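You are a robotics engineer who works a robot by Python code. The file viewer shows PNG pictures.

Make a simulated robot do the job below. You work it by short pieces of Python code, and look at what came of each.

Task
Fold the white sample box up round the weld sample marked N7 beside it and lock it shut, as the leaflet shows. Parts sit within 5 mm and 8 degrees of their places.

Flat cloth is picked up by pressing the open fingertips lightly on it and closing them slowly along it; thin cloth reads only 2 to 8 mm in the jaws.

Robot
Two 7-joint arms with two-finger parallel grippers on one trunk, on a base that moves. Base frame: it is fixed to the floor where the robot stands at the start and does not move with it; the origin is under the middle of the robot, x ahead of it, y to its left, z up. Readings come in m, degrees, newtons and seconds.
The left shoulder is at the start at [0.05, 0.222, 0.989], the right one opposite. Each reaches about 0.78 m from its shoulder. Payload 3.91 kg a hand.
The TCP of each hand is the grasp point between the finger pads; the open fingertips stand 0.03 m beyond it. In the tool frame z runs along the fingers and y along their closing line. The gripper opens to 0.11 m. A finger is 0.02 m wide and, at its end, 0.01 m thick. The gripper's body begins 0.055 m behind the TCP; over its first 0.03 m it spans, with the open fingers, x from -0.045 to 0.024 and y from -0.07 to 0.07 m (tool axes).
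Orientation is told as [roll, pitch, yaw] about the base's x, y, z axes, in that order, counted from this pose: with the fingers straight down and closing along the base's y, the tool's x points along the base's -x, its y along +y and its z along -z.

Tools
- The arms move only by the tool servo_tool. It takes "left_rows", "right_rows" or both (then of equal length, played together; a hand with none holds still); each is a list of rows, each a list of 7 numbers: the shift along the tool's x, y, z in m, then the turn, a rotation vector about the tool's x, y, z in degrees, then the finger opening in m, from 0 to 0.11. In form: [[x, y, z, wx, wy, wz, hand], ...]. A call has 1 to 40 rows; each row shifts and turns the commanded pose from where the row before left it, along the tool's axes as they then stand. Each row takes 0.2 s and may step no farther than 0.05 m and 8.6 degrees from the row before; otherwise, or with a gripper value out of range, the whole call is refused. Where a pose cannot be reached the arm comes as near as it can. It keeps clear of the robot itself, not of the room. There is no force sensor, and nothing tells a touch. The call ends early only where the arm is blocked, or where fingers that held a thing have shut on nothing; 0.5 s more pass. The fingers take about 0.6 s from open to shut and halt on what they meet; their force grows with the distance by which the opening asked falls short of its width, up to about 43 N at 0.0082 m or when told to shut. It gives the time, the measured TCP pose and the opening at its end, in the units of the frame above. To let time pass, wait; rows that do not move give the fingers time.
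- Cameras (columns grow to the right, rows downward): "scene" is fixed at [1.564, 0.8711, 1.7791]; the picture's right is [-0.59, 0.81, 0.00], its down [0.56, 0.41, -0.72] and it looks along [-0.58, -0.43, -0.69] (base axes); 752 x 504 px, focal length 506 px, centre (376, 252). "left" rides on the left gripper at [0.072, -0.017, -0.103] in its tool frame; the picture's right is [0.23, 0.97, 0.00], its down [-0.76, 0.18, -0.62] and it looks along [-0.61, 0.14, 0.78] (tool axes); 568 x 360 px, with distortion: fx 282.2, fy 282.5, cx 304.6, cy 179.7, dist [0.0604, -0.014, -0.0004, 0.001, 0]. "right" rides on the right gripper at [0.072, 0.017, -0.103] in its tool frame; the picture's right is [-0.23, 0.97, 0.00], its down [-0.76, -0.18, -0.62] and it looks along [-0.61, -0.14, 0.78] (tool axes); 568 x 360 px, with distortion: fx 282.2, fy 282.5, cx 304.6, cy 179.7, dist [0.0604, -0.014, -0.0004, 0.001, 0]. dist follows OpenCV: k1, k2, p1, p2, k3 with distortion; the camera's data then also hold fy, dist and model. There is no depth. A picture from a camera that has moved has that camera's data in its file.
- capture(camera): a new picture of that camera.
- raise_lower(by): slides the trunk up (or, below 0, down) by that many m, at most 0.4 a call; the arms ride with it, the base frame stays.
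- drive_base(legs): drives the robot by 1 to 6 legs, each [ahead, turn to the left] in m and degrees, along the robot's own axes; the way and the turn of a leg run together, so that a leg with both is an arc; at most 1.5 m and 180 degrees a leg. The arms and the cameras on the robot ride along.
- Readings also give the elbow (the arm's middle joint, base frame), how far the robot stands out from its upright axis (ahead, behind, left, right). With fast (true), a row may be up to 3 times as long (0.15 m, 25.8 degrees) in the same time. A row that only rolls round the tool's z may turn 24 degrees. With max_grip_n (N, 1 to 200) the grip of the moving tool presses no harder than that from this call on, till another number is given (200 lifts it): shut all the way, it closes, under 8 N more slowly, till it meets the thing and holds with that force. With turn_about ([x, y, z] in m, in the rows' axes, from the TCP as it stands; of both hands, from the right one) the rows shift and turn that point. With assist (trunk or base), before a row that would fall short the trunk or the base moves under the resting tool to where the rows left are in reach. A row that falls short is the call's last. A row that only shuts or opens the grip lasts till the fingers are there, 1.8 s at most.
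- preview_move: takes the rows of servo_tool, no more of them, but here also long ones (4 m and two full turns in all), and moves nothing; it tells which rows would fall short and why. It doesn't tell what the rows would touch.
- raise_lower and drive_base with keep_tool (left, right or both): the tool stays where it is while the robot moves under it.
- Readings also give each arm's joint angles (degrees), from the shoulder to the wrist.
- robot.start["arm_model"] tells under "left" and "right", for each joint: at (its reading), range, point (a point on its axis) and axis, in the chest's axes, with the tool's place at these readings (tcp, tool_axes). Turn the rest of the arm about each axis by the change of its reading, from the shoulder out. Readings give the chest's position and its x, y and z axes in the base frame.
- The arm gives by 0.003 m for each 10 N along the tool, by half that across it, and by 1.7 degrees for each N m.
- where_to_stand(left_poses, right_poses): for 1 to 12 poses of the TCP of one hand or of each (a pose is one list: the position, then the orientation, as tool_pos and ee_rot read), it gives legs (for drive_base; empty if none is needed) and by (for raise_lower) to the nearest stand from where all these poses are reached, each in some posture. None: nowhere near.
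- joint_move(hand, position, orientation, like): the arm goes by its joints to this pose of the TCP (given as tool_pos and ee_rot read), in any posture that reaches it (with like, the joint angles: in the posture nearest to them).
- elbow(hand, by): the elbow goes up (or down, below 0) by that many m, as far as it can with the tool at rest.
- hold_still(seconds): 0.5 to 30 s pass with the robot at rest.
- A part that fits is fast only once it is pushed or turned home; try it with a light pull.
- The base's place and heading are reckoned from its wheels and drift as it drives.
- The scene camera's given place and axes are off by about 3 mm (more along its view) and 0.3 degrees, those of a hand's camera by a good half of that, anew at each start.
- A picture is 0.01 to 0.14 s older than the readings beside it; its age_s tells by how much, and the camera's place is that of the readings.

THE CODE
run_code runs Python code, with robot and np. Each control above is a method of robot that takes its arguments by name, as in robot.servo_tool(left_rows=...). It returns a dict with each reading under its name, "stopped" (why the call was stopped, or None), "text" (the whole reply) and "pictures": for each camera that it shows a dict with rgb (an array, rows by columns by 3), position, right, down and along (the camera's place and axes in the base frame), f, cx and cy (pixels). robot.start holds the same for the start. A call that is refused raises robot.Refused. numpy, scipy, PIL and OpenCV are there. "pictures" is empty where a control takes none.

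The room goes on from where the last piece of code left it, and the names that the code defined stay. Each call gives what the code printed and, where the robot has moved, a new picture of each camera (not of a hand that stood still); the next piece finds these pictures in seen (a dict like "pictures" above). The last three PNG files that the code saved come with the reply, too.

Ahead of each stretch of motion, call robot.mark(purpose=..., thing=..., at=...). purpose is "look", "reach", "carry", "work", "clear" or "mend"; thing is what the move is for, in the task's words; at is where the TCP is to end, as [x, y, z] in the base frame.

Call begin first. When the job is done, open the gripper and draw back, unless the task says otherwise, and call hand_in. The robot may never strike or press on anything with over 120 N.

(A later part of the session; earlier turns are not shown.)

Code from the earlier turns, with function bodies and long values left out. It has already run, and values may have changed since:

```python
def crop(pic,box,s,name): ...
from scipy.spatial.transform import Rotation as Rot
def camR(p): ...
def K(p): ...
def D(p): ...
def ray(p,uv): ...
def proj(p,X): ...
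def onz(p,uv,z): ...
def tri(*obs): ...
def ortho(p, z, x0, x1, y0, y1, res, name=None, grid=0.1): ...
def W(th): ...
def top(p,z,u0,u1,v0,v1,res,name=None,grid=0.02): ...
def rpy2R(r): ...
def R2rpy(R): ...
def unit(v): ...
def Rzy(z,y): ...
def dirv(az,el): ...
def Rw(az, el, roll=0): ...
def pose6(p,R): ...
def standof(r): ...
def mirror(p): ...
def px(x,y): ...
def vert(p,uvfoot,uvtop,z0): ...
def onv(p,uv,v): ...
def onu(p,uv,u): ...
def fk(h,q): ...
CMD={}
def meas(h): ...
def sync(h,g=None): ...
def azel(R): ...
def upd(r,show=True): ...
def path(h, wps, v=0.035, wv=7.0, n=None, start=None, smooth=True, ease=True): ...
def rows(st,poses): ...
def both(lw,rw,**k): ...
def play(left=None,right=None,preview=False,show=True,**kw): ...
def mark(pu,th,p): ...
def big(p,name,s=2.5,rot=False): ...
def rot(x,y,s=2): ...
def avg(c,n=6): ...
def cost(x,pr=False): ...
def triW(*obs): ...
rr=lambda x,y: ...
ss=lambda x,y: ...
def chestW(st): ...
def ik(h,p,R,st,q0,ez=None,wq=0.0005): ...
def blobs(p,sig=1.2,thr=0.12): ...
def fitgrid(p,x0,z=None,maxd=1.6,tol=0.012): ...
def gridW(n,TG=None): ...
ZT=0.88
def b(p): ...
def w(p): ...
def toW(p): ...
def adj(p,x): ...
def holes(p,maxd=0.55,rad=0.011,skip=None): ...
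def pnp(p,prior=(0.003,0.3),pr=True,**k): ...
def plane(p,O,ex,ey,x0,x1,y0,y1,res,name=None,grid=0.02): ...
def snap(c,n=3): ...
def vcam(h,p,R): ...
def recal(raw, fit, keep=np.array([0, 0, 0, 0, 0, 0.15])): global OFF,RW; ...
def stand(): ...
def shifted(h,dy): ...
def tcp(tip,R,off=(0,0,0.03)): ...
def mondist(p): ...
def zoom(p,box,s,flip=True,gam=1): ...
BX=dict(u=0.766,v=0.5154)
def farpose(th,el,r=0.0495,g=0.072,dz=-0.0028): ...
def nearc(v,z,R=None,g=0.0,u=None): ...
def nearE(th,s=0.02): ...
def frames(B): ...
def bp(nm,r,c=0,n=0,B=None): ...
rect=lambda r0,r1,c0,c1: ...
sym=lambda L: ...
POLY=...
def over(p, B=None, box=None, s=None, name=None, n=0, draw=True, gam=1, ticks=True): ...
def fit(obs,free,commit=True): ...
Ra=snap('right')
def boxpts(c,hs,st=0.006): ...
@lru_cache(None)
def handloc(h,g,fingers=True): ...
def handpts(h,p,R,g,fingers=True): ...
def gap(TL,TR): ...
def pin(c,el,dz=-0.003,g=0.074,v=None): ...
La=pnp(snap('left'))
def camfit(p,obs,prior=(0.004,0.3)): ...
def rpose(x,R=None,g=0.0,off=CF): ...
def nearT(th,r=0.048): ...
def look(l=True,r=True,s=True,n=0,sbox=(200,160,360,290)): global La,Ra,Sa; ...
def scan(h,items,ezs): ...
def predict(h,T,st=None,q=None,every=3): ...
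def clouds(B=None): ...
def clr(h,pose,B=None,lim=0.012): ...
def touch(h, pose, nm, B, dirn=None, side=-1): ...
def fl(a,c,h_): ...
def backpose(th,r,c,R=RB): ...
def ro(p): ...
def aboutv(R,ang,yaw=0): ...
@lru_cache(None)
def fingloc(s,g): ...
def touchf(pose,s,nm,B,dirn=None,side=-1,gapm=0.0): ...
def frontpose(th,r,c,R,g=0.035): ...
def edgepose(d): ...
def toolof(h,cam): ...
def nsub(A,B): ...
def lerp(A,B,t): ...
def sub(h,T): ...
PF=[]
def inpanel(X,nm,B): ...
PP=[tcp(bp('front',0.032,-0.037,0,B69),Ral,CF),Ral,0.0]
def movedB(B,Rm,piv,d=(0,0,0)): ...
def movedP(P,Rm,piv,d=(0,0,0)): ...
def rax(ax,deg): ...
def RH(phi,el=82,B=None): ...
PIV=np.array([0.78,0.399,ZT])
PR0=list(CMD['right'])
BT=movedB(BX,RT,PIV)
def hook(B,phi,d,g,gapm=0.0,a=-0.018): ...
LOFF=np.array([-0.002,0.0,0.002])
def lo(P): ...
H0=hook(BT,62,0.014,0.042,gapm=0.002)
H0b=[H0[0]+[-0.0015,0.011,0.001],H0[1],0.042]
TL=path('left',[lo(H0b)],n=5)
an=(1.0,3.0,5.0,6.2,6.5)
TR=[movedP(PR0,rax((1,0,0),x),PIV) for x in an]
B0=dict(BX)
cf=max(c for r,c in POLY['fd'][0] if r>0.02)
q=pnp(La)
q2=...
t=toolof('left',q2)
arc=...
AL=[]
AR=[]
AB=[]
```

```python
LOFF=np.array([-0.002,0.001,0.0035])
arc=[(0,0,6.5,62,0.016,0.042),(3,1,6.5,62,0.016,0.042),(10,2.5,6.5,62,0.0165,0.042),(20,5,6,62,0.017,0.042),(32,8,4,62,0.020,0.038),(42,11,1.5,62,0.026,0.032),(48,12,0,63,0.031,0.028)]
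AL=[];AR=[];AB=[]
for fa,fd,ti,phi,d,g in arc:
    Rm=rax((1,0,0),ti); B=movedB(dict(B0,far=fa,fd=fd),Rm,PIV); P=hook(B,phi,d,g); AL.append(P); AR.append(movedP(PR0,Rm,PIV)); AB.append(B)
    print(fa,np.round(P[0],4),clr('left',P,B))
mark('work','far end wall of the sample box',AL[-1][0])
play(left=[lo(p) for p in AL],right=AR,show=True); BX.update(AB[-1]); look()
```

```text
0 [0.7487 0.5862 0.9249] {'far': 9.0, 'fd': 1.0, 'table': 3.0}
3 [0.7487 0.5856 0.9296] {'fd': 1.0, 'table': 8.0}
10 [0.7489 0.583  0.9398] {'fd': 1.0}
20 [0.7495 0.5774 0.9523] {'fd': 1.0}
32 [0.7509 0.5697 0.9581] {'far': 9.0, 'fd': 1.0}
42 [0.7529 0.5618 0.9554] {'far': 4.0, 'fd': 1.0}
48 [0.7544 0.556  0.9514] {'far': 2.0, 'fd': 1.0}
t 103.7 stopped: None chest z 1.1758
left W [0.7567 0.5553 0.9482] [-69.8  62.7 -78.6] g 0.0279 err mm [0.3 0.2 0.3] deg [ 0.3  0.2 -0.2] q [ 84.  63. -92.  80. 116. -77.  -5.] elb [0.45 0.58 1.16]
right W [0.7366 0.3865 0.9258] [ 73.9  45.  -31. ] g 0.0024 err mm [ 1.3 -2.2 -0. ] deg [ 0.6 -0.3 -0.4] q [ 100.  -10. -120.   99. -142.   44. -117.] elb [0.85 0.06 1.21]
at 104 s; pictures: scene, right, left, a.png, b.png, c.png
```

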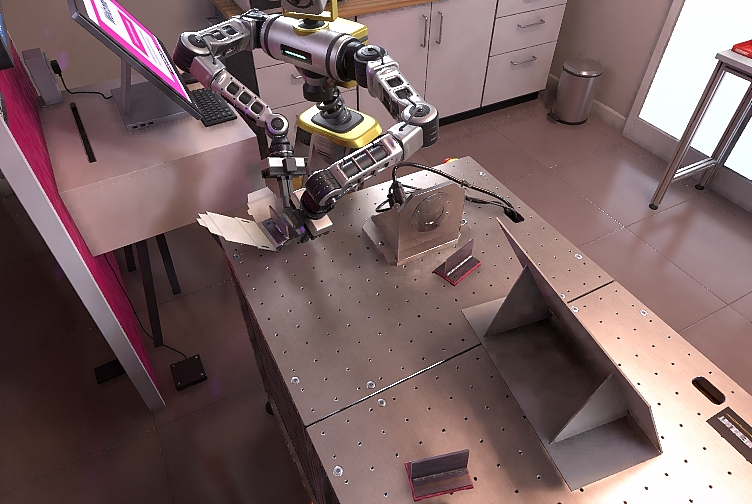

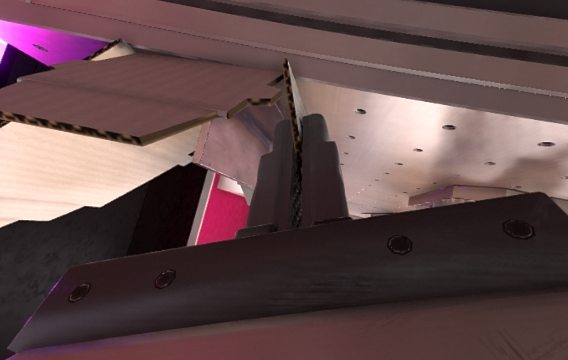

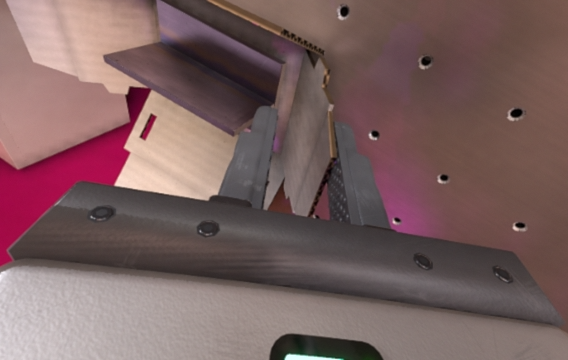

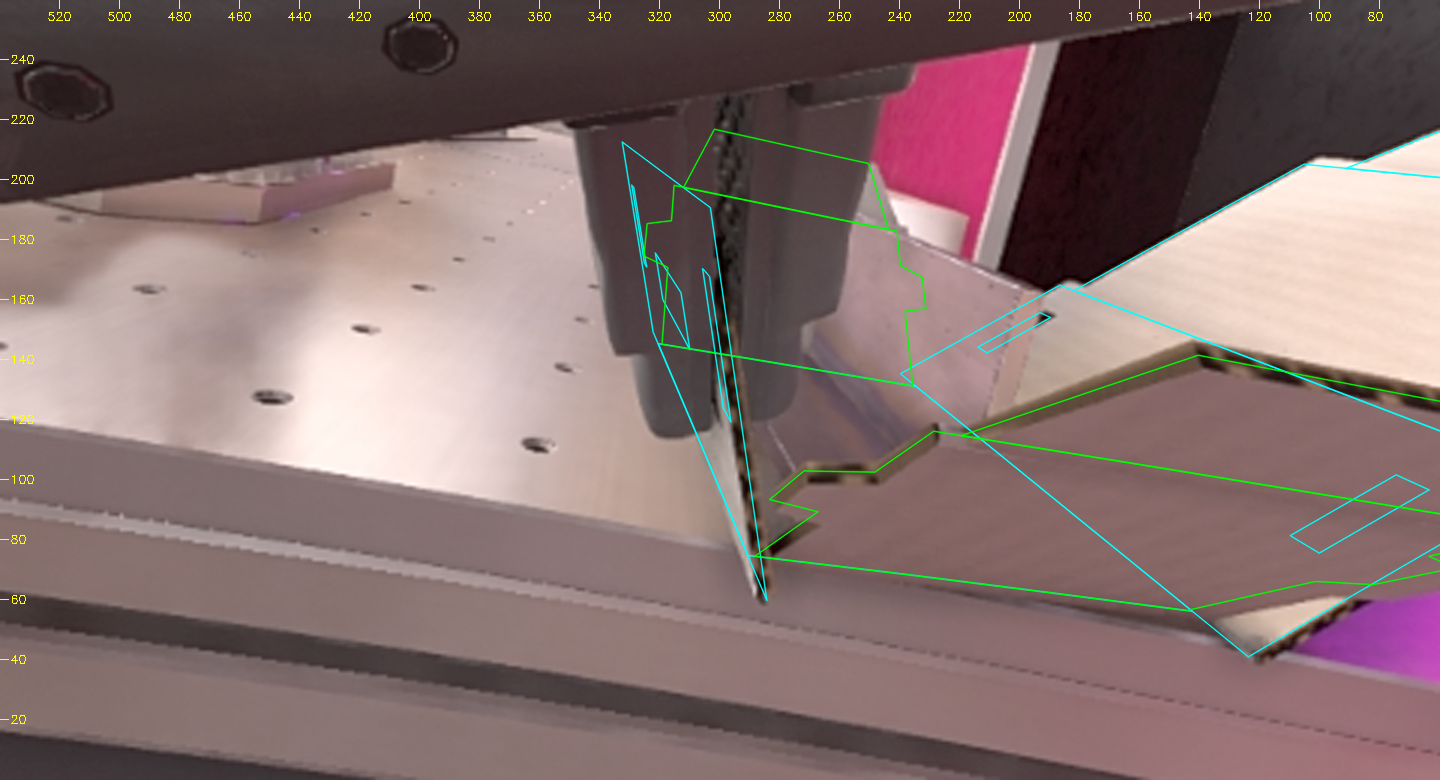

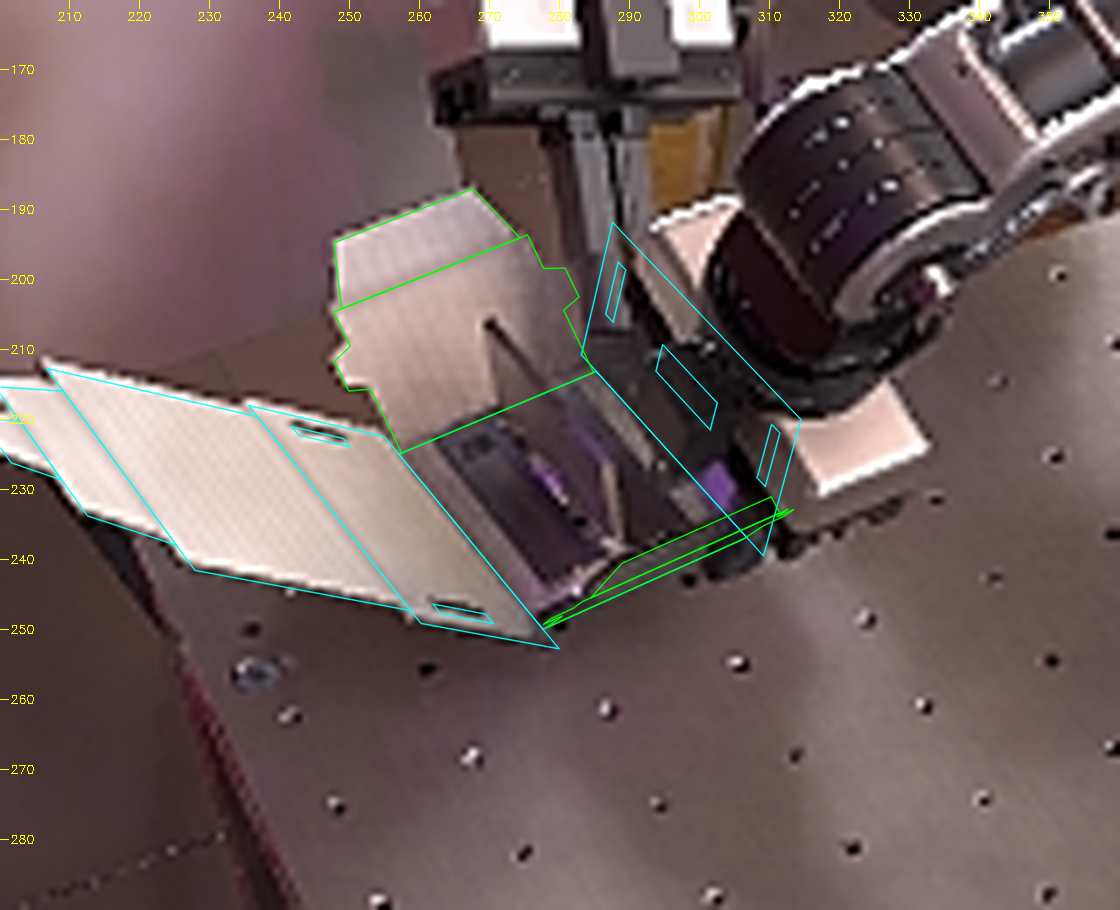

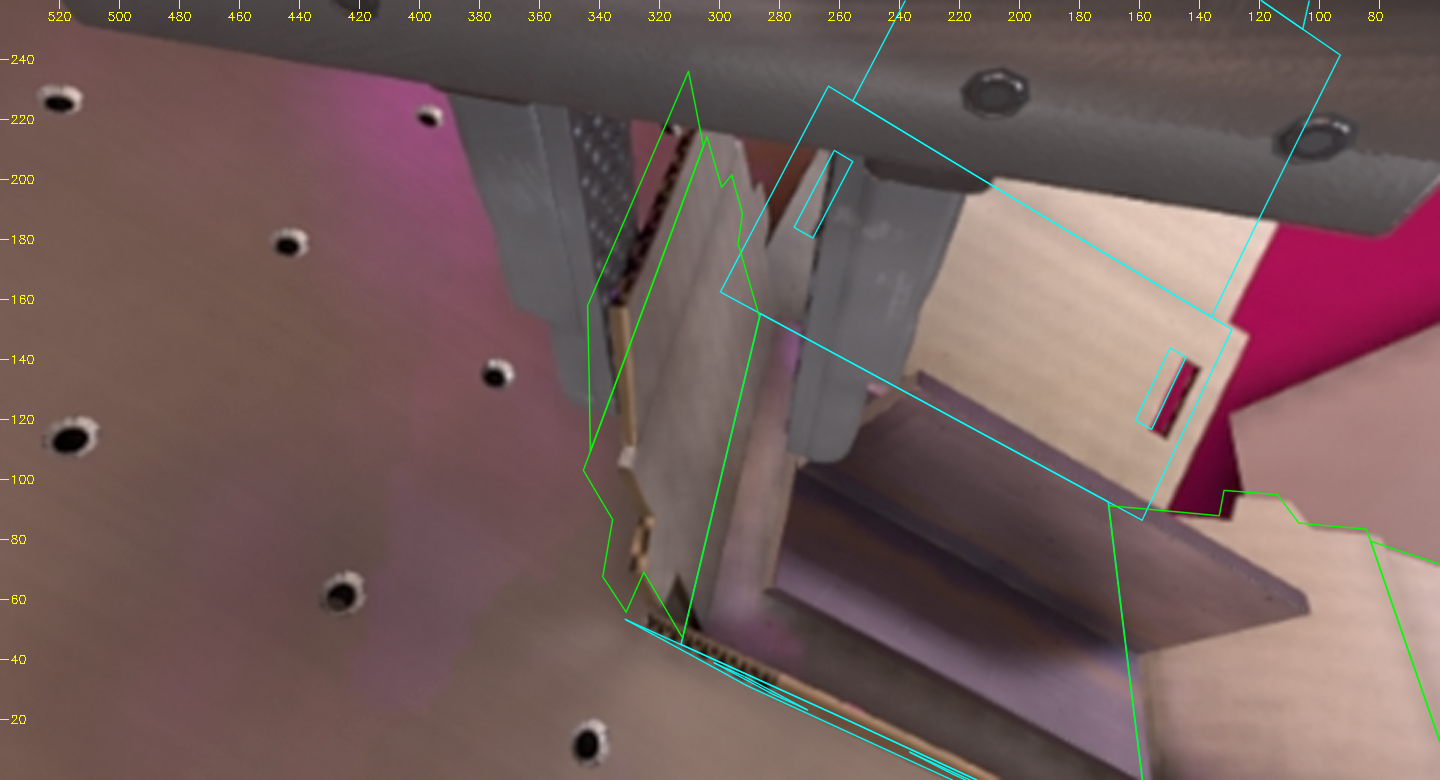

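```python
q=pnp(La); t=toolof('left',q); print(np.round((t[0]-CMD['left'][0])*1e3,1)); q['inv']=La['inv']
fit([(q,('fd',0.0245,-cf,0),(619,305)),(q,('far',0.0595,-0.0413,0),(627,470)),(q,('back',0.0622,-0.0714,0.001),(1248,335)),(q,('back',0.048,-0.0617,0.001),(1201,368)),(q,('back',0.0245,-0.0617,0.001),(1167,439)),(q,('near',0.0295,0.0493,0.001),(1236,494)),(q,('near',0.0595,0.0413,0.001),(1381,536))],['u','v','far','fd'],commit=True)
over(q,name='c.png',n=0.0)
```

```text
pnp n 5 mm [-0.8  3.3  1. ] deg [-0.21  0.1   0.06] rms 0.13
[-1.4  0.5  3.4]
{'u': 0.7902, 'v': 0.4567, 'far': 47.8706, 'fd': 6.0174} res [ 0.2 -2.6 -0.1 -1.2  0.2  0.  -0.3  1.9 -0.2  1.8 -0.4  1.   0.8  2. ]
at 104 s; pictures: c.png
```

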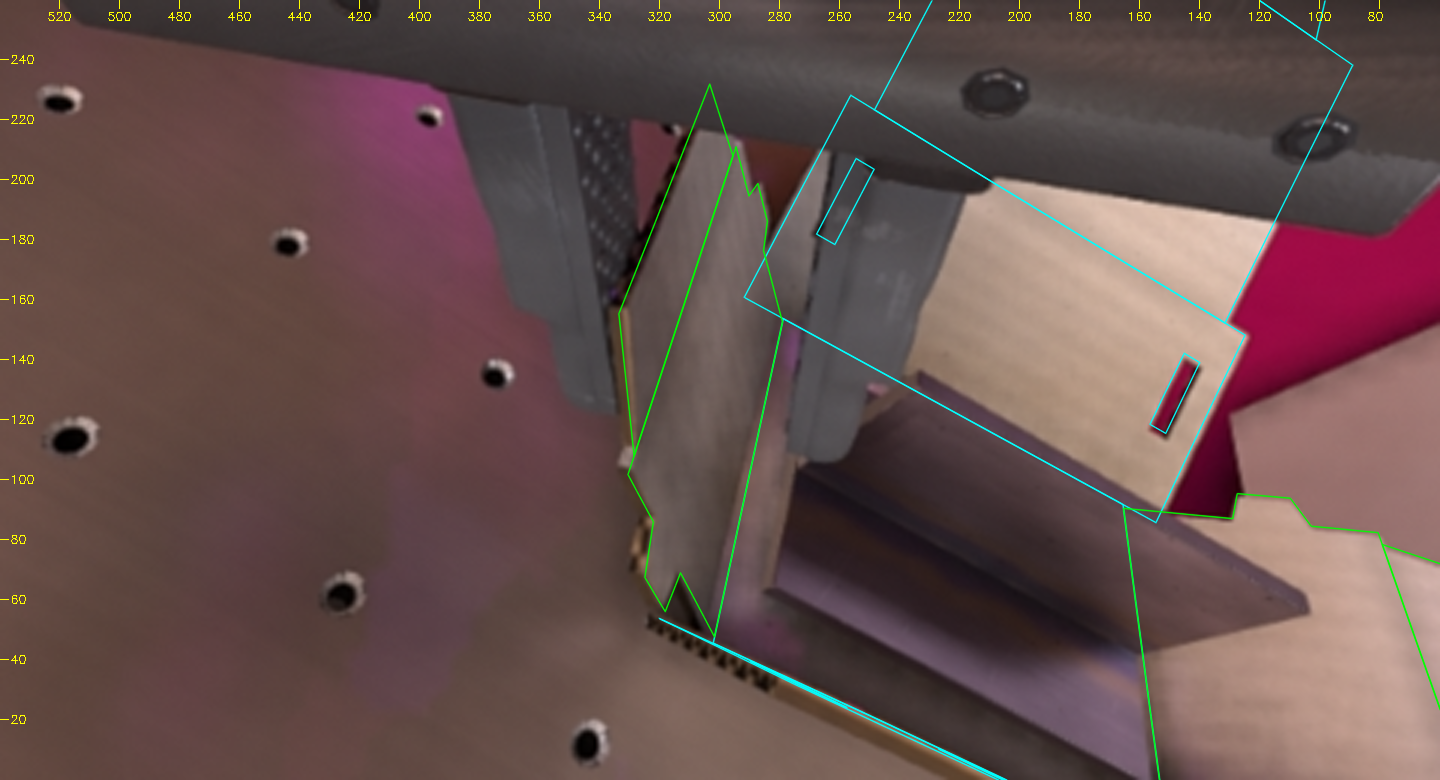

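```python
BX.update(AB[-1])
fit([(q,('front',0.06,0.0714,0),(648,621)),(q,('fd',0.0245,-cf,0),(619,305)),(q,('far',0.0595,-0.0413,0),(627,470)),(q,('back',0.0622,-0.0714,0.001),(1248,335)),(q,('back',0.048,-0.0617,0.001),(1201,368)),(q,('back',0.0245,-0.0617,0.001),(1167,439)),(q,('near',0.0295,0.0493,0.001),(1236,494)),(q,('near',0.0595,0.0413,0.001),(1381,536))],['u','v','far','fd','back','near'],commit=True)
over(q,name='c.png',n=0.0)
```

```text
{'u': 0.7845, 'v': 0.472, 'far': 63.4361, 'fd': -9.3599, 'back': 57.1208, 'near': 41.4675} res [-11.8 -15.   -0.4   4.2  -0.7   1.1  -3.8  -1.2   1.1   1.3   7.9   2.7  13.3   4.9  14.8   5.7]
at 104 s; pictures: c.png
```

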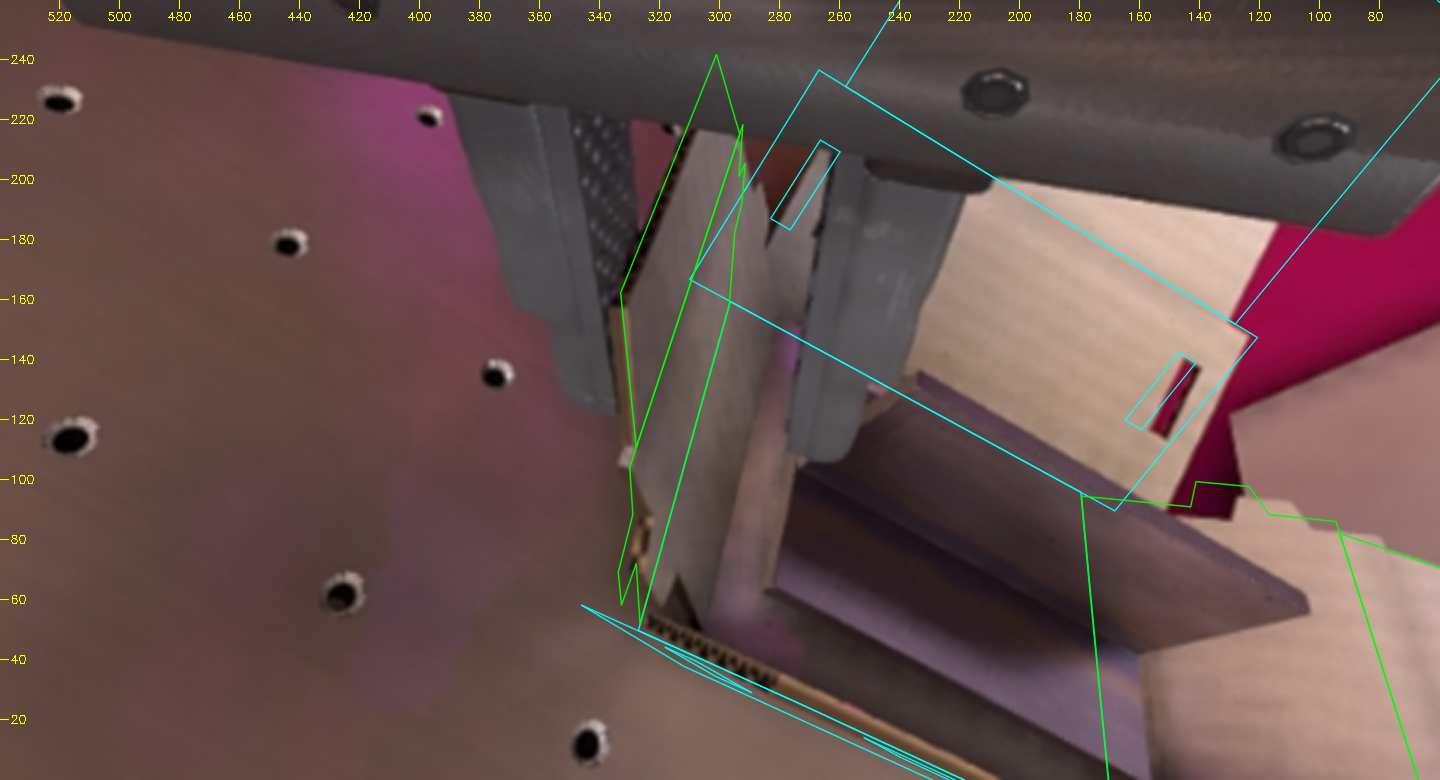

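```python
BX.update(AB[-1])
fit([(q,('front',0.0,0.0714,0),(648,621)),(q,('front',0.06,0.0714,0),(776,684)),(q,('fd',0.0245,-cf,0),(619,305)),(q,('far',0.0595,-0.0413,0),(627,470)),(q,('back',0.0622,-0.0714,0.001),(1248,335)),(q,('back',0.048,-0.0617,0.001),(1201,368)),(q,('back',0.0245,-0.0617,0.001),(1167,439)),(q,('near',0.0295,0.0493,0.001),(1236,494)),(q,('near',0.0595,0.0413,0.001),(1381,536))],['u','v','yaw','far','fd','back','near','front'],commit=True)
over(q,name='c.png',n=0.0)
```

```text
{'u': 0.7886, 'v': 0.4582, 'yaw': 6.918, 'far': 49.8964, 'fd': 3.8805, 'back': 39.6021, 'near': 43.7432, 'front': 68.6185} res [-0.   1.5 -0.1 -0.   0.1 -0.9 -0.  -0.3  0.2 -1.6 -0.1  0.3  0.2  0.2 -0.  -0.5  0.5  0.5]
at 104 s; pictures: c.png
```

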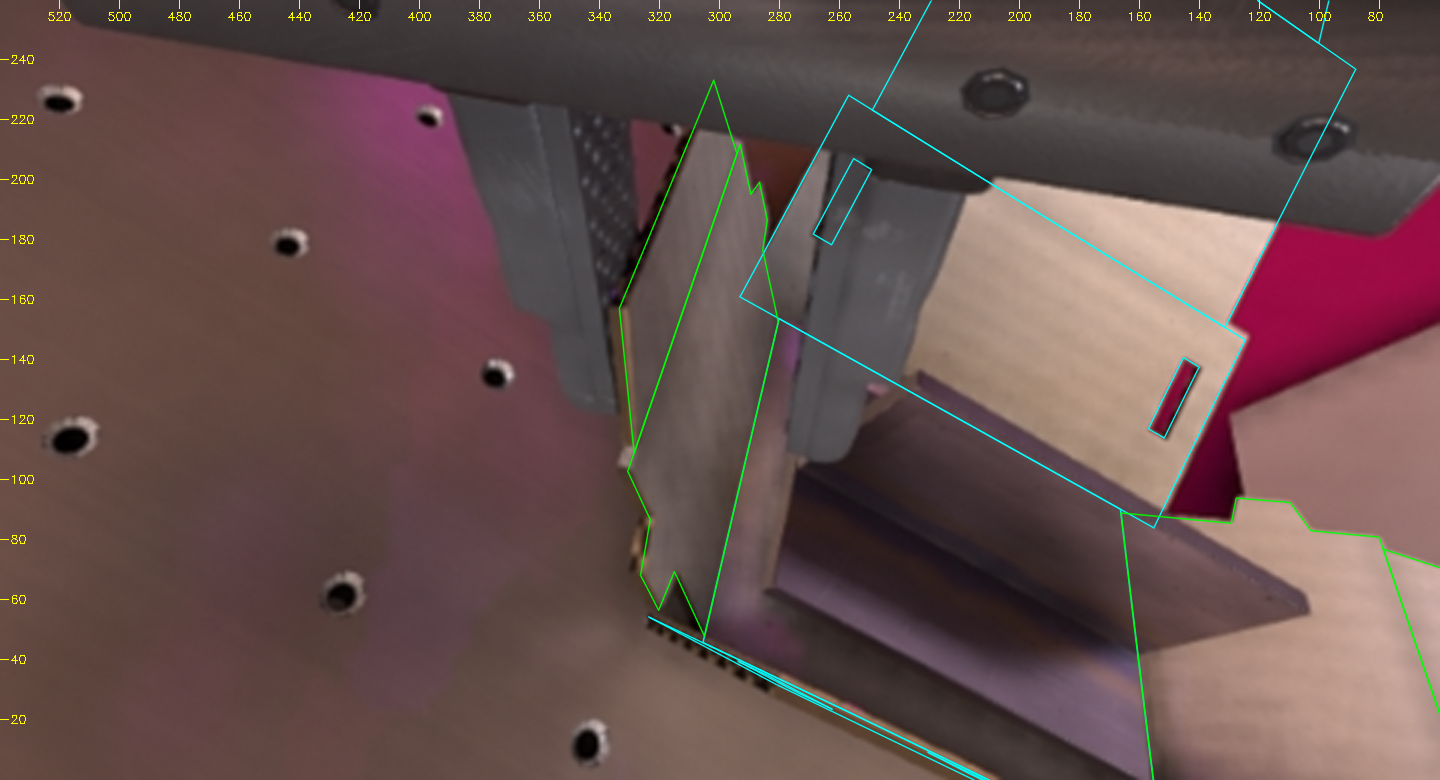

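```python
o,e,l,n=frames(BX)['front']
def fr(d): return movedP(PR0,rax(l,d),o)
TR=[fr(d) for d in (4,11,18,21,18,10,3,0)]
predict('right',TR[:4],every=1); print(np.round(azel(TR[3][1]),1),[clr('right',[p[0],p[1],0.002],dict(BX,front=69+d)) for p,d in zip(TR,(4,11,18,21))],gap(None,TR))
arc=[(56,4,65,0.036,0.023),(66,4,72,0.042,0.017),(76,3,80,0.048,0.013),(85,1,87,0.053,0.013),(90,0,90,0.054,0.004)]
AL=[];AB=[]
for fa,fd,phi,d,g in arc:
    B=dict(BX,far=fa,fd=fd); P=hook(B,phi,d,g,a=-0.0195); AL.append(P); AB.append(B)
    print(fa,np.round(P[0],4),clr('left',P,B))
predict('left',AL,every=2); print(gap(AL,None))
print(clr('left',AL[-1],dict(AB[-1],front=92,back=93)))
```

```text
r 0 [0.738 0.389 0.927] [ 100.   -8. -120.   98. -137.   40. -119.] 0.0 elb [0.84 0.06 1.22] clear 0.171
r 1 [0.744 0.39  0.929] [ 101.   -6. -120.   96. -129.   32. -123.] 0.0 elb [0.85 0.05 1.22] clear 0.163
r 2 [0.75  0.391 0.929] [ 102.   -5. -122.   94. -117.   24. -130.] 0.0 elb [0.85 0.04 1.23] clear 0.161
r 3 [0.752 0.391 0.93 ] [ 103.   -5. -123.   92. -110.   21. -135.] 0.0 elb [0.85 0.04 1.23] clear 0.162
[97.5 49.8 -0. ] [{'front': 0.0}, {'front': 0.0}, {'front': 0.0}, {'front': 0.0}] [103 102 102 102 102 102 103 103]
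56 [0.7567 0.5475 0.9505] {'far': 3.0, 'fd': 1.0}
66 [0.7588 0.5359 0.9493] {'far': 2.0, 'fd': 1.0, 'sample': 7.0}
76 [0.7607 0.5249 0.9461] {'far': 2.0, 'fd': 1.0, 'sample': 5.0}
85 [0.7625 0.5147 0.9421] {'far': 2.0, 'fd': 1.0, 'sample': 4.0}
90 [0.7628 0.5135 0.9411] {'far': 1.0, 'fd': 1.0, 'sample': 4.0}
l 0 [0.757 0.547 0.95 ] [ 85.  64. -93.  83. 114. -77.  -2.] 0.0 elb [0.45 0.58 1.16] clear 0.094
l 2 [0.761 0.525 0.946] [ 88.  62. -96.  96.  97. -74.  14.] 0.0 elb [0.45 0.58 1.17] clear 0.111
l 4 [0.763 0.513 0.941] [ 90.  60. -99. 102.  86. -76.  24.] 0.0 elb [0.46 0.57 1.17] clear 0.12
[99 92 85 72 67]
{'front': 11.0, 'far': 1.0, 'fd': 1.0, 'sample': 4.0}
at 104 s; pictures: none, as the robot has not moved
```

```python
LOFF=np.array([-0.0015,0.0005,0.003])
PFAR=hook(AB[-1],90,0.054,0.002,a=-0.0195); PFAR[2]=0.0
TL=[list(CMD['left'])]*7+sub('left',[lo(p) for p in AL[:-1]]+[lo([PFAR[0],PFAR[1],0.0]),lo(PFAR)])
mark('work','far end wall and front wall of the sample box',PFAR[0])
play(left=TL,right=TR,show=True); BX.update(AB[-1]); look()
```

```text
t 106.3 stopped: None chest z 1.179
left W [0.7637 0.5135 0.9419] [15.2 83.8  8.4] g 0.0022 err mm [-0.4 -0.5  3.8] deg [ 0.9  0.  -0. ] q [  91.   59. -100.  102.   85.  -76.   24.] elb [0.47 0.58 1.18]
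right W [0.7367 0.3868 0.9263] [ 73.6  45.2 -31.1] g 0.0024 err mm [ 1.4 -2.   0.5] deg [ 0.4 -0.3 -0.6] q [  99.  -10. -120.   99. -142.   44. -117.] elb [0.84 0.06 1.22]
at 106 s; pictures: scene, left, a.png, b.png, c.png
```

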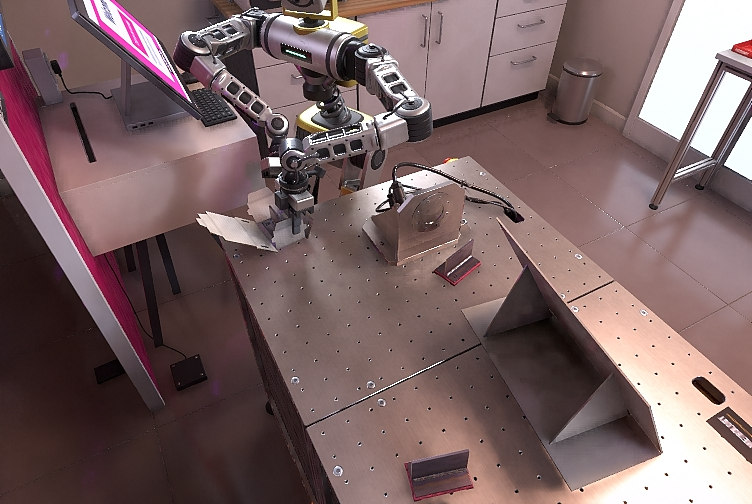

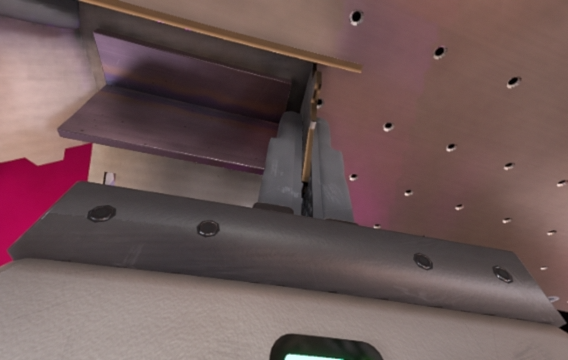

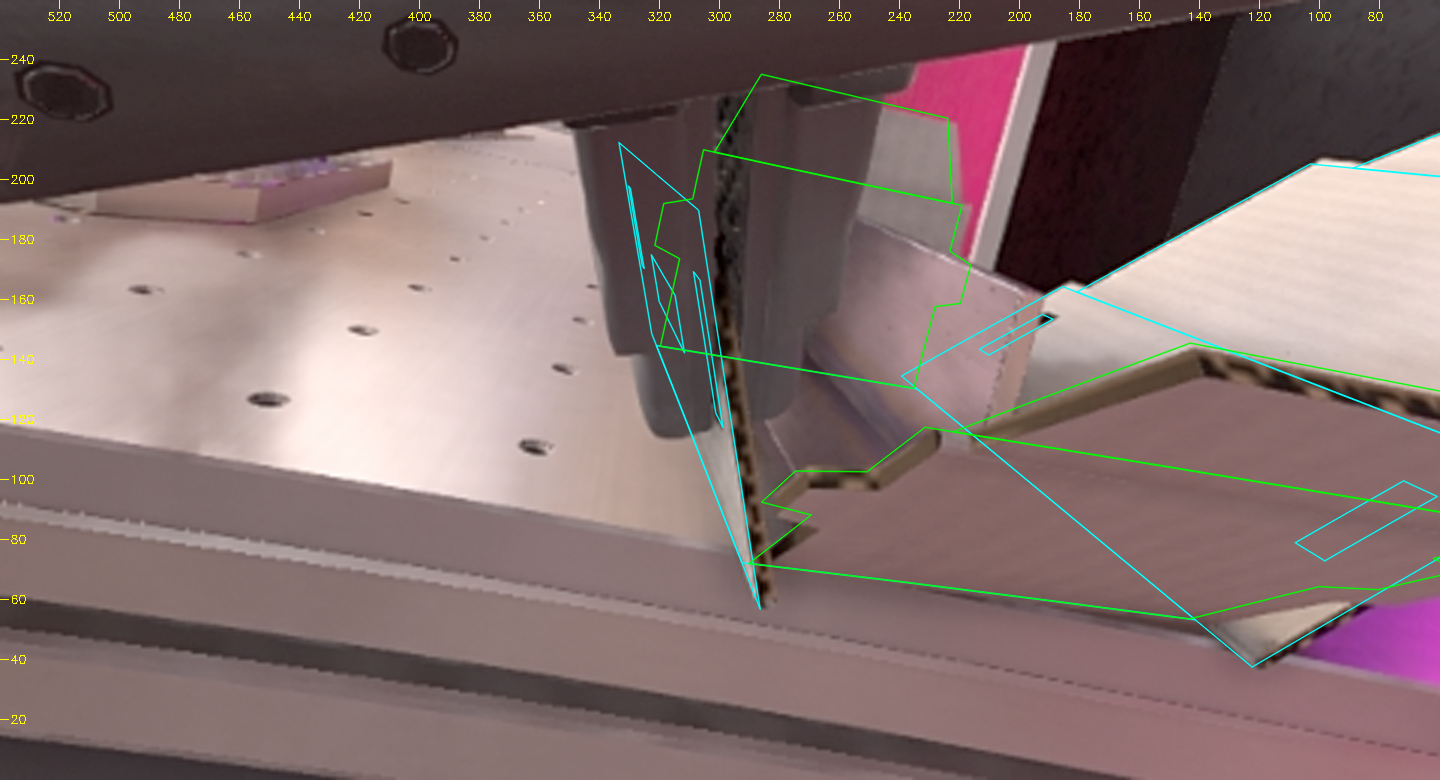

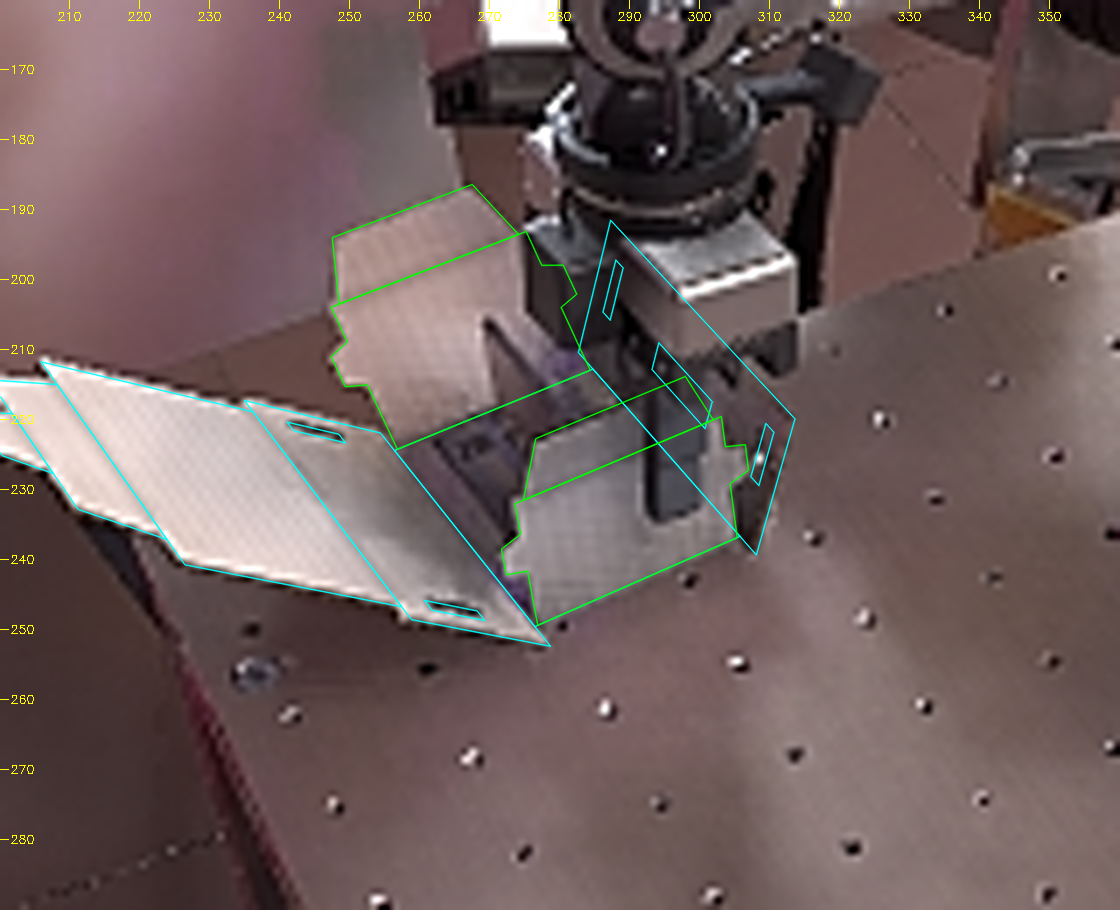

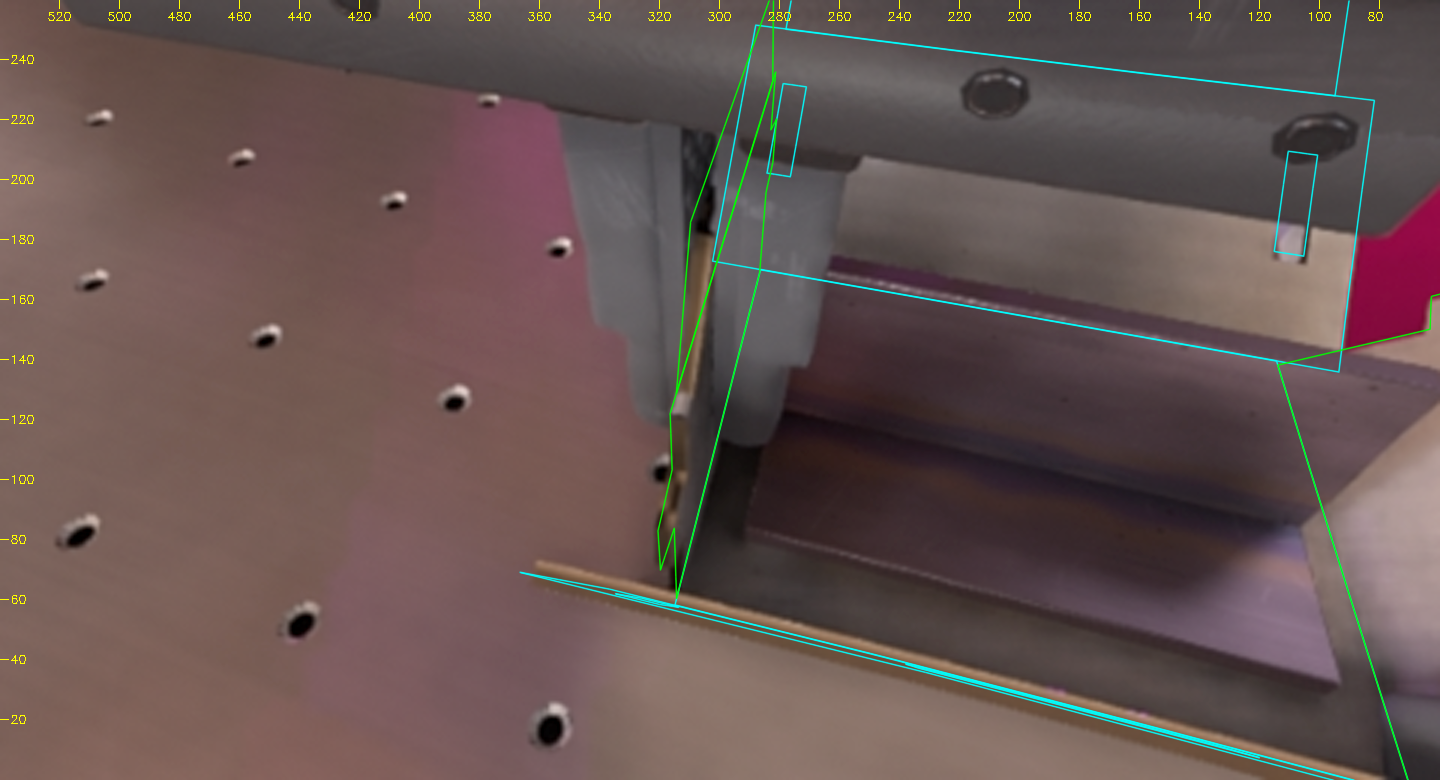

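```python
q=pnp(La); t=toolof('left',q); print('left true-cmd',np.round((t[0]-CMD['left'][0])*1e3,1),np.round(np.degrees(Rot.from_matrix(t[1]@CMD['left'][1].T).as_rotvec()),1)); q['inv']=La['inv']; LQ=q
print('TCP in far frame',inpanel(t[0],'far',BX))
over(q,name='c.png',box=(200,0,400,200),s=5)
q=pnp(Ra); t=toolof('right',q); print('right true-cmd',np.round((t[0]-CMD['right'][0])*1e3,1)); RQ=q; over(q,name='a.png',gam=0.7)
def sd(pose,s,nm,B,side=-1):
    # signed gap of finger s to the outer (side=-1) or inner face of a panel; None if it misses the panel
    o,e,l,n=frames(B)[nm]; P_=np.array(POLY[nm][0]); X=fingloc(s,0.0)+np.array([0,s*pose[2]/2,0]); X=X@pose[1].T+pose[0]-o; r_,c_,s_=X@e,X@l,X@n*side
    cm=0.0413 if nm in('near','far') else np.interp(r_,[0,0.0245],[0.038,0.0295]) if nm in('nd','fd') else P_[:,1].max()
    m=(r_>=0)&(r_<=P_[:,0].max())&(np.abs(c_)<=cm)
    if not m.any(): sd.at=None; return 1.0
    i=np.argmin(np.where(m,s_,1)); sd.at=np.round([r_[i],c_[i]],4); return s_[i]-0.001
def overlap(pose,nm,B):
    o,e,l,n=frames(B)[nm]; Z=np.linspace(-0.04,0.03,71); X=pose[0]+Z[:,None]*pose[1][:,2]; y=pose[1][:,1]; X=X-((X-o)@n/(y@n))[:,None]*y-o
    P_=np.array(POLY[nm][0]); return np.minimum(P_[:,0].max()-X@e,P_[:,1].max()-np.abs(X@l)).max()
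res=[]
for az in (48,54,60,66):
  for el in (46,52):
    for roll in (-10,-17,-24,-30):
      for a2 in (-0.022,-0.012,0.0):
        for h2 in (0.034,0.04,0.046):
            R=Rw(az+BX['yaw'],el,roll); Q=fl(a2,-0.060,h2); P=[Q-R@np.array([-0.0085,0,0.03]),R,0.0]
            ov=[overlap(P,'front',dict(BX,front=f)) for f in (38,50,65,80,90)]
            g0=(bp('front',0.06,-0.0714,0,dict(BX,front=36))-Q)@R[:,1]+0.008
            P0_=[P[0]+R[:,1]*g0/2,R,g0]; zmin=handpts('right',*P0_)[:,2].min()-ZT
            res.append((min(ov),az,el,roll,a2,h2,np.round(np.array(ov)*1e3),round(g0,3),round(zmin,3)))
for r_ in sorted([x for x in res if x[-1]>0.004],key=lambda x:-x[0])[:14]: print(r_[1:])
```

```text
pnp n 8 mm [-0.   1.5  1.4] deg [-0.11  0.05  0.06] rms 0.14
left true-cmd [-2.3  0.7  5.6] [0.9 0.  0.1]
TCP in far frame [ 62.7 -19.7  -0.3]
pnp n 5 mm [-1.5 -1.5  0.2] deg [-0.07 -0.13 -0.28] rms 0.17
right true-cmd [ 2.  -1.9  1.5]
(48, 46, -10, 0.0, 0.034, array([31., 35., 38., 36., 33.]), np.float64(0.076), np.float64(0.011))
(48, 46, -17, 0.0, 0.04, array([30., 34., 34., 31., 28.]), np.float64(0.081), np.float64(0.009))
(48, 52, -10, 0.0, 0.034, array([28., 33., 36., 35., 32.]), np.float64(0.076), np.float64(0.014))
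(54, 46, -10, 0.0, 0.034, array([30., 35., 33., 30., 28.]), np.float64(0.081), np.float64(0.01))
(48, 52, -17, 0.0, 0.034, array([35., 34., 31., 28., 27.]), np.float64(0.081), np.float64(0.007))
(48, 52, -17, 0.0, 0.04, array([27., 31., 33., 29., 27.]), np.float64(0.082), np.float64(0.013))
(54, 52, -10, 0.0, 0.034, array([28., 33., 32., 29., 26.]), np.float64(0.082), np.float64(0.013))
(48, 46, -10, -0.012, 0.034, array([28., 33., 32., 28., 25.]), np.float64(0.066), np.float64(0.012))
(48, 52, -10, -0.012, 0.034, array([26., 31., 31., 27., 24.]), np.float64(0.066), np.float64(0.015))
(48, 46, -24, 0.0, 0.046, array([30., 31., 28., 26., 24.]), np.float64(0.086), np.float64(0.007))
(54, 46, -17, 0.0, 0.04, array([30., 31., 28., 25., 23.]), np.float64(0.086), np.float64(0.008))
(48, 46, -17, 0.0, 0.046, array([23., 28., 31., 31., 28.]), np.float64(0.082), np.float64(0.015))
(48, 46, -10, 0.0, 0.04, array([23., 28., 32., 33., 33.]), np.float64(0.076), np.float64(0.017))
(60, 46, -10, 0.0, 0.034, array([30., 29., 27., 24., 23.]), np.float64(0.087), np.float64(0.01))
at 106 s; pictures: c.png, a.png
```

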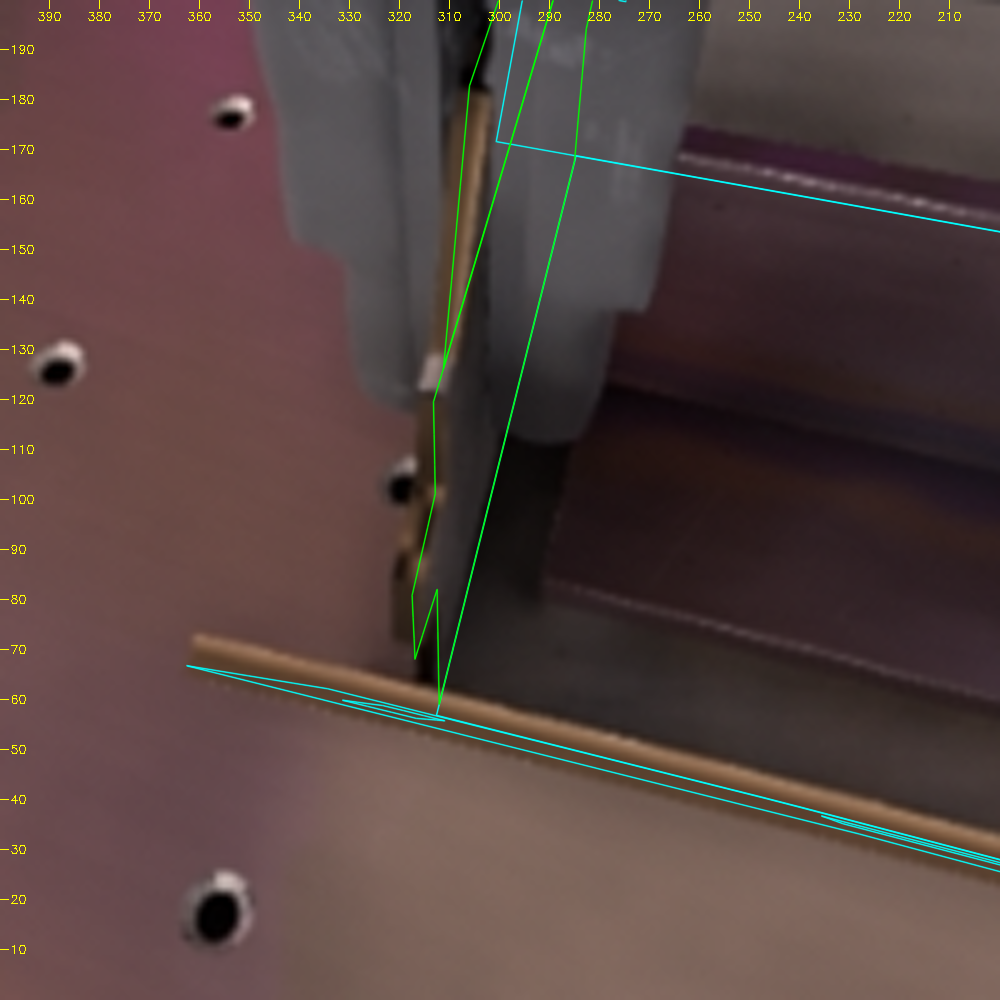

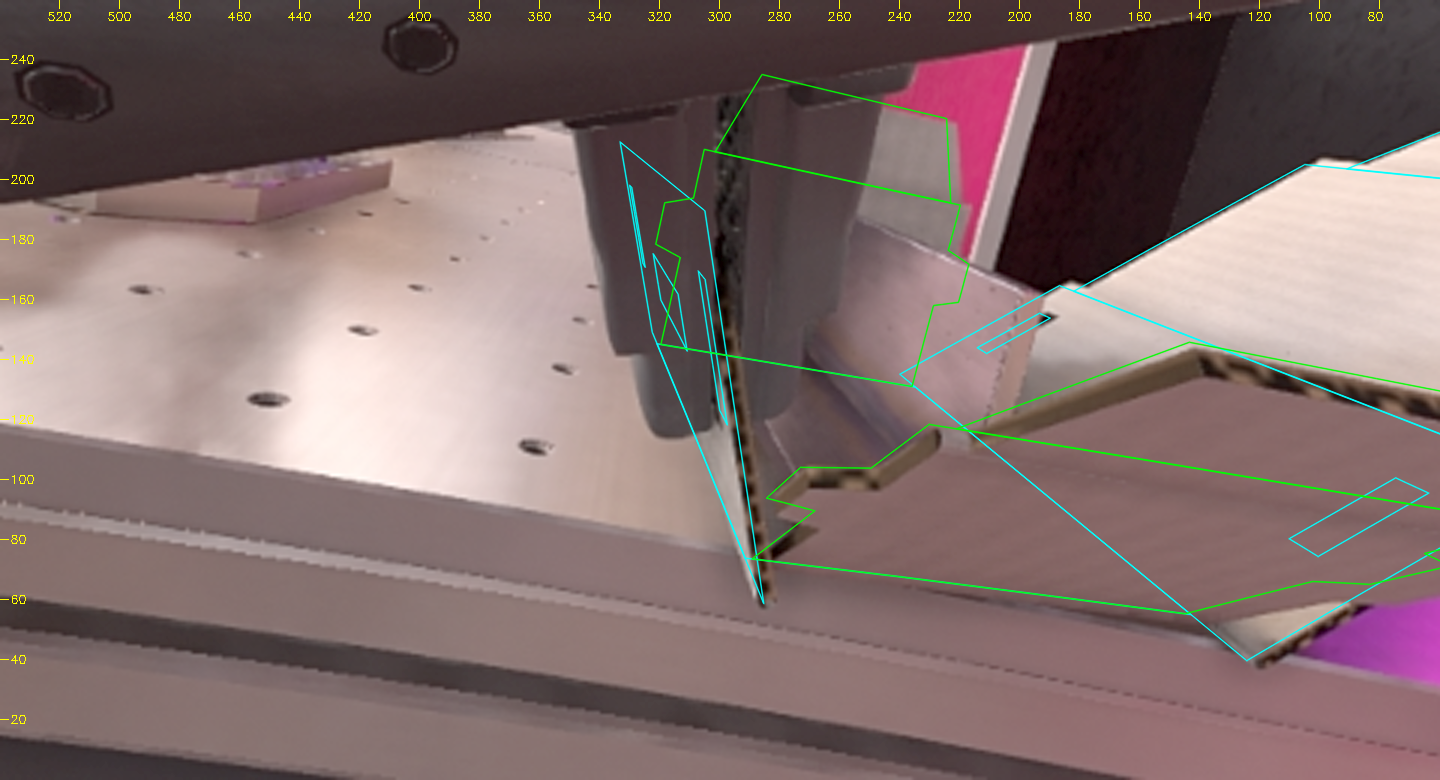

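```python
def squeeze(B,R,a2,r2,g=None,gn=0.0,gf=0.0):
    U,V,Z=frames(B)['floor'][1:]; Q=bp('near',r2,a2,-0.001,B); p0=Q-R@np.array([-0.0085,0,0.03])   # p0: TCP at zero opening
    nn=frames(B)['near'][3]
    for it in range(6):
        s=min(sd([p0,R,0.0],-1,'near',B),sd([p0,R,0.0],-1,'nd',B)); p0=p0+nn*(s-gn)*0.8
    if g is None:
        g=0.09; nf=frames(B)['front'][3]; lo_,hi=0.0,0.11
        for it in range(14):
            g=(lo_+hi)/2
            if sd([p0+R[:,1]*g/2,R,g],1,'front',B)>gf: hi=g
            else: lo_=g
        sd([p0+R[:,1]*lo_/2,R,lo_],1,'front',B)
    return [p0+R[:,1]*g/2,R,g]
BX.update(near=42.4,u=0.7888,v=0.4585,yaw=6.9)
RS=Rw(58+BX['yaw'],48,-13)
def qpose(a,c,h,g,R=RS): return [fl(a,c,h)-R@np.array([-0.0085,-g/2,0.03]),R,g]
SQ=[]
for ne,fr_,g in ((46,39,0.082),(56,39,0.083),(68,39,0.084),(80,42,None),(88,52,None),(90,62,None),(90,70,None),(90,80,None),(90,90,None)):
    B=dict(BX,near=ne,front=fr_); P=squeeze(B,RS,-0.006,0.043,g); SQ.append((P,B)); print(ne,fr_,np.round(P[0],4),round(P[2],4),sd.at,clr('right',P,B),gap(None,[P]))
d0=PR0[0]-ro(PP)[0]+np.array([0.0005,-0.001,0])
REL=[[p[0]+d0,p[1],p[2]] for p,B in PF[:1:-1]]
BR=dict(BX,front=39)
T1=path('right',[qpose(-0.056,-0.095,0.038,0.04),qpose(-0.035,-0.115,0.036,0.06),qpose(-0.012,-0.112,0.033,0.08),SQ[0][0]],start=REL[-1],v=0.018,ease=False)
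for p in T1: print(np.round(p[0],4),round(p[2],3),clr('right',p,BR))
predict('right',REL+T1+[p for p,B in SQ[1:]])
```

```text
46 39 [0.7456 0.3507 0.9176] 0.082 [ 0.0228 -0.0207] {'front': 6.0, 'near': 4.0, 'nd': 1.0} [101]
56 39 [0.7441 0.36   0.9261] 0.083 [ 0.0024 -0.0128] {'front': 1.0, 'near': 1.0, 'nd': 2.0} [91]
68 39 [0.7426 0.3679 0.9306] 0.084 [ 0.0001 -0.0122] {'front': 1.0, 'near': 2.0, 'nd': 5.0} [83]
80 42 [0.7415 0.3765 0.9334] 0.0843 [ 0.0593 -0.0428] {'front': 1.0, 'near': 2.0, 'nd': 8.0} [75]
88 52 [0.7458 0.3811 0.9351] 0.0737 [ 0.059  -0.0441] {'front': 1.0, 'near': 2.0, 'nd': 10.0} [70]
90 62 [0.7509 0.3811 0.936 ] 0.0626 [ 0.0599 -0.0498] {'front': 1.0, 'near': 2.0, 'nd': 10.0, 'sample': 10.0} [68]
90 70 [0.7544 0.3802 0.9366] 0.0553 [ 0.038  -0.0393] {'front': 1.0, 'near': 2.0, 'nd': 10.0, 'sample': 10.0} [68]
90 80 [0.7578 0.3792 0.9371] 0.0482 [ 0.0371 -0.0419] {'front': 2.0, 'near': 2.0, 'nd': 10.0, 'sample': 10.0} [69]
90 90 [0.7611 0.3783 0.9377] 0.0412 [ 0.0375 -0.0446] {'front': 1.0, 'near': 1.0, 'nd': 10.0, 'sample': 10.0} [69]
[0.7163 0.3501 0.9296] 0.035 {'front': 5.0, 'near': 3.0}
[0.7167 0.3357 0.9316] 0.043 {'near': 4.0, 'nd': 7.0}
[0.7302 0.3234 0.9282] 0.06 {'nd': 9.0}
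[0.7433 0.3333 0.9231] 0.08 {'near': 10.0, 'nd': 6.0}
[0.7456 0.3507 0.9176] 0.082 {'front': 6.0, 'near': 1.0, 'nd': 1.0}
r 0 [0.739 0.388 0.928] [ 100.  -10. -121.   98. -140.   43. -118.] 0.0 elb [0.84 0.06 1.22] clear 0.177
r 3 [0.717 0.366 0.922] [  96.  -10. -118.  104. -143.   57. -104.] 0.0 elb [0.84 0.06 1.2 ] clear 0.171
r 6 [0.73  0.323 0.928] [  95.   -2. -116.  113. -143.   62.  -95.] 0.0 elb [0.86 0.03 1.2 ] clear 0.133
r 9 [0.744 0.36  0.926] [  95.   -6. -115.  103. -139.   57.  -99.] 0.0 elb [0.85 0.04 1.19] clear 0.147
r 12 [0.746 0.381 0.935] [  95.   -8. -114.   99. -136.   56. -103.] 0.0 elb [0.85 0.05 1.2 ] clear 0.16
r 15 [0.758 0.379 0.937] [  96.   -7. -114.   98. -135.   54. -104.] 0.0 elb [0.85 0.05 1.2 ] clear 0.154
r 16 [0.761 0.378 0.938] [  96.   -6. -114.   99. -135.   54. -104.] 0.0 elb [0.85 0.05 1.2 ] clear 0.152
at 106 s; pictures: none, as the robot has not moved
```

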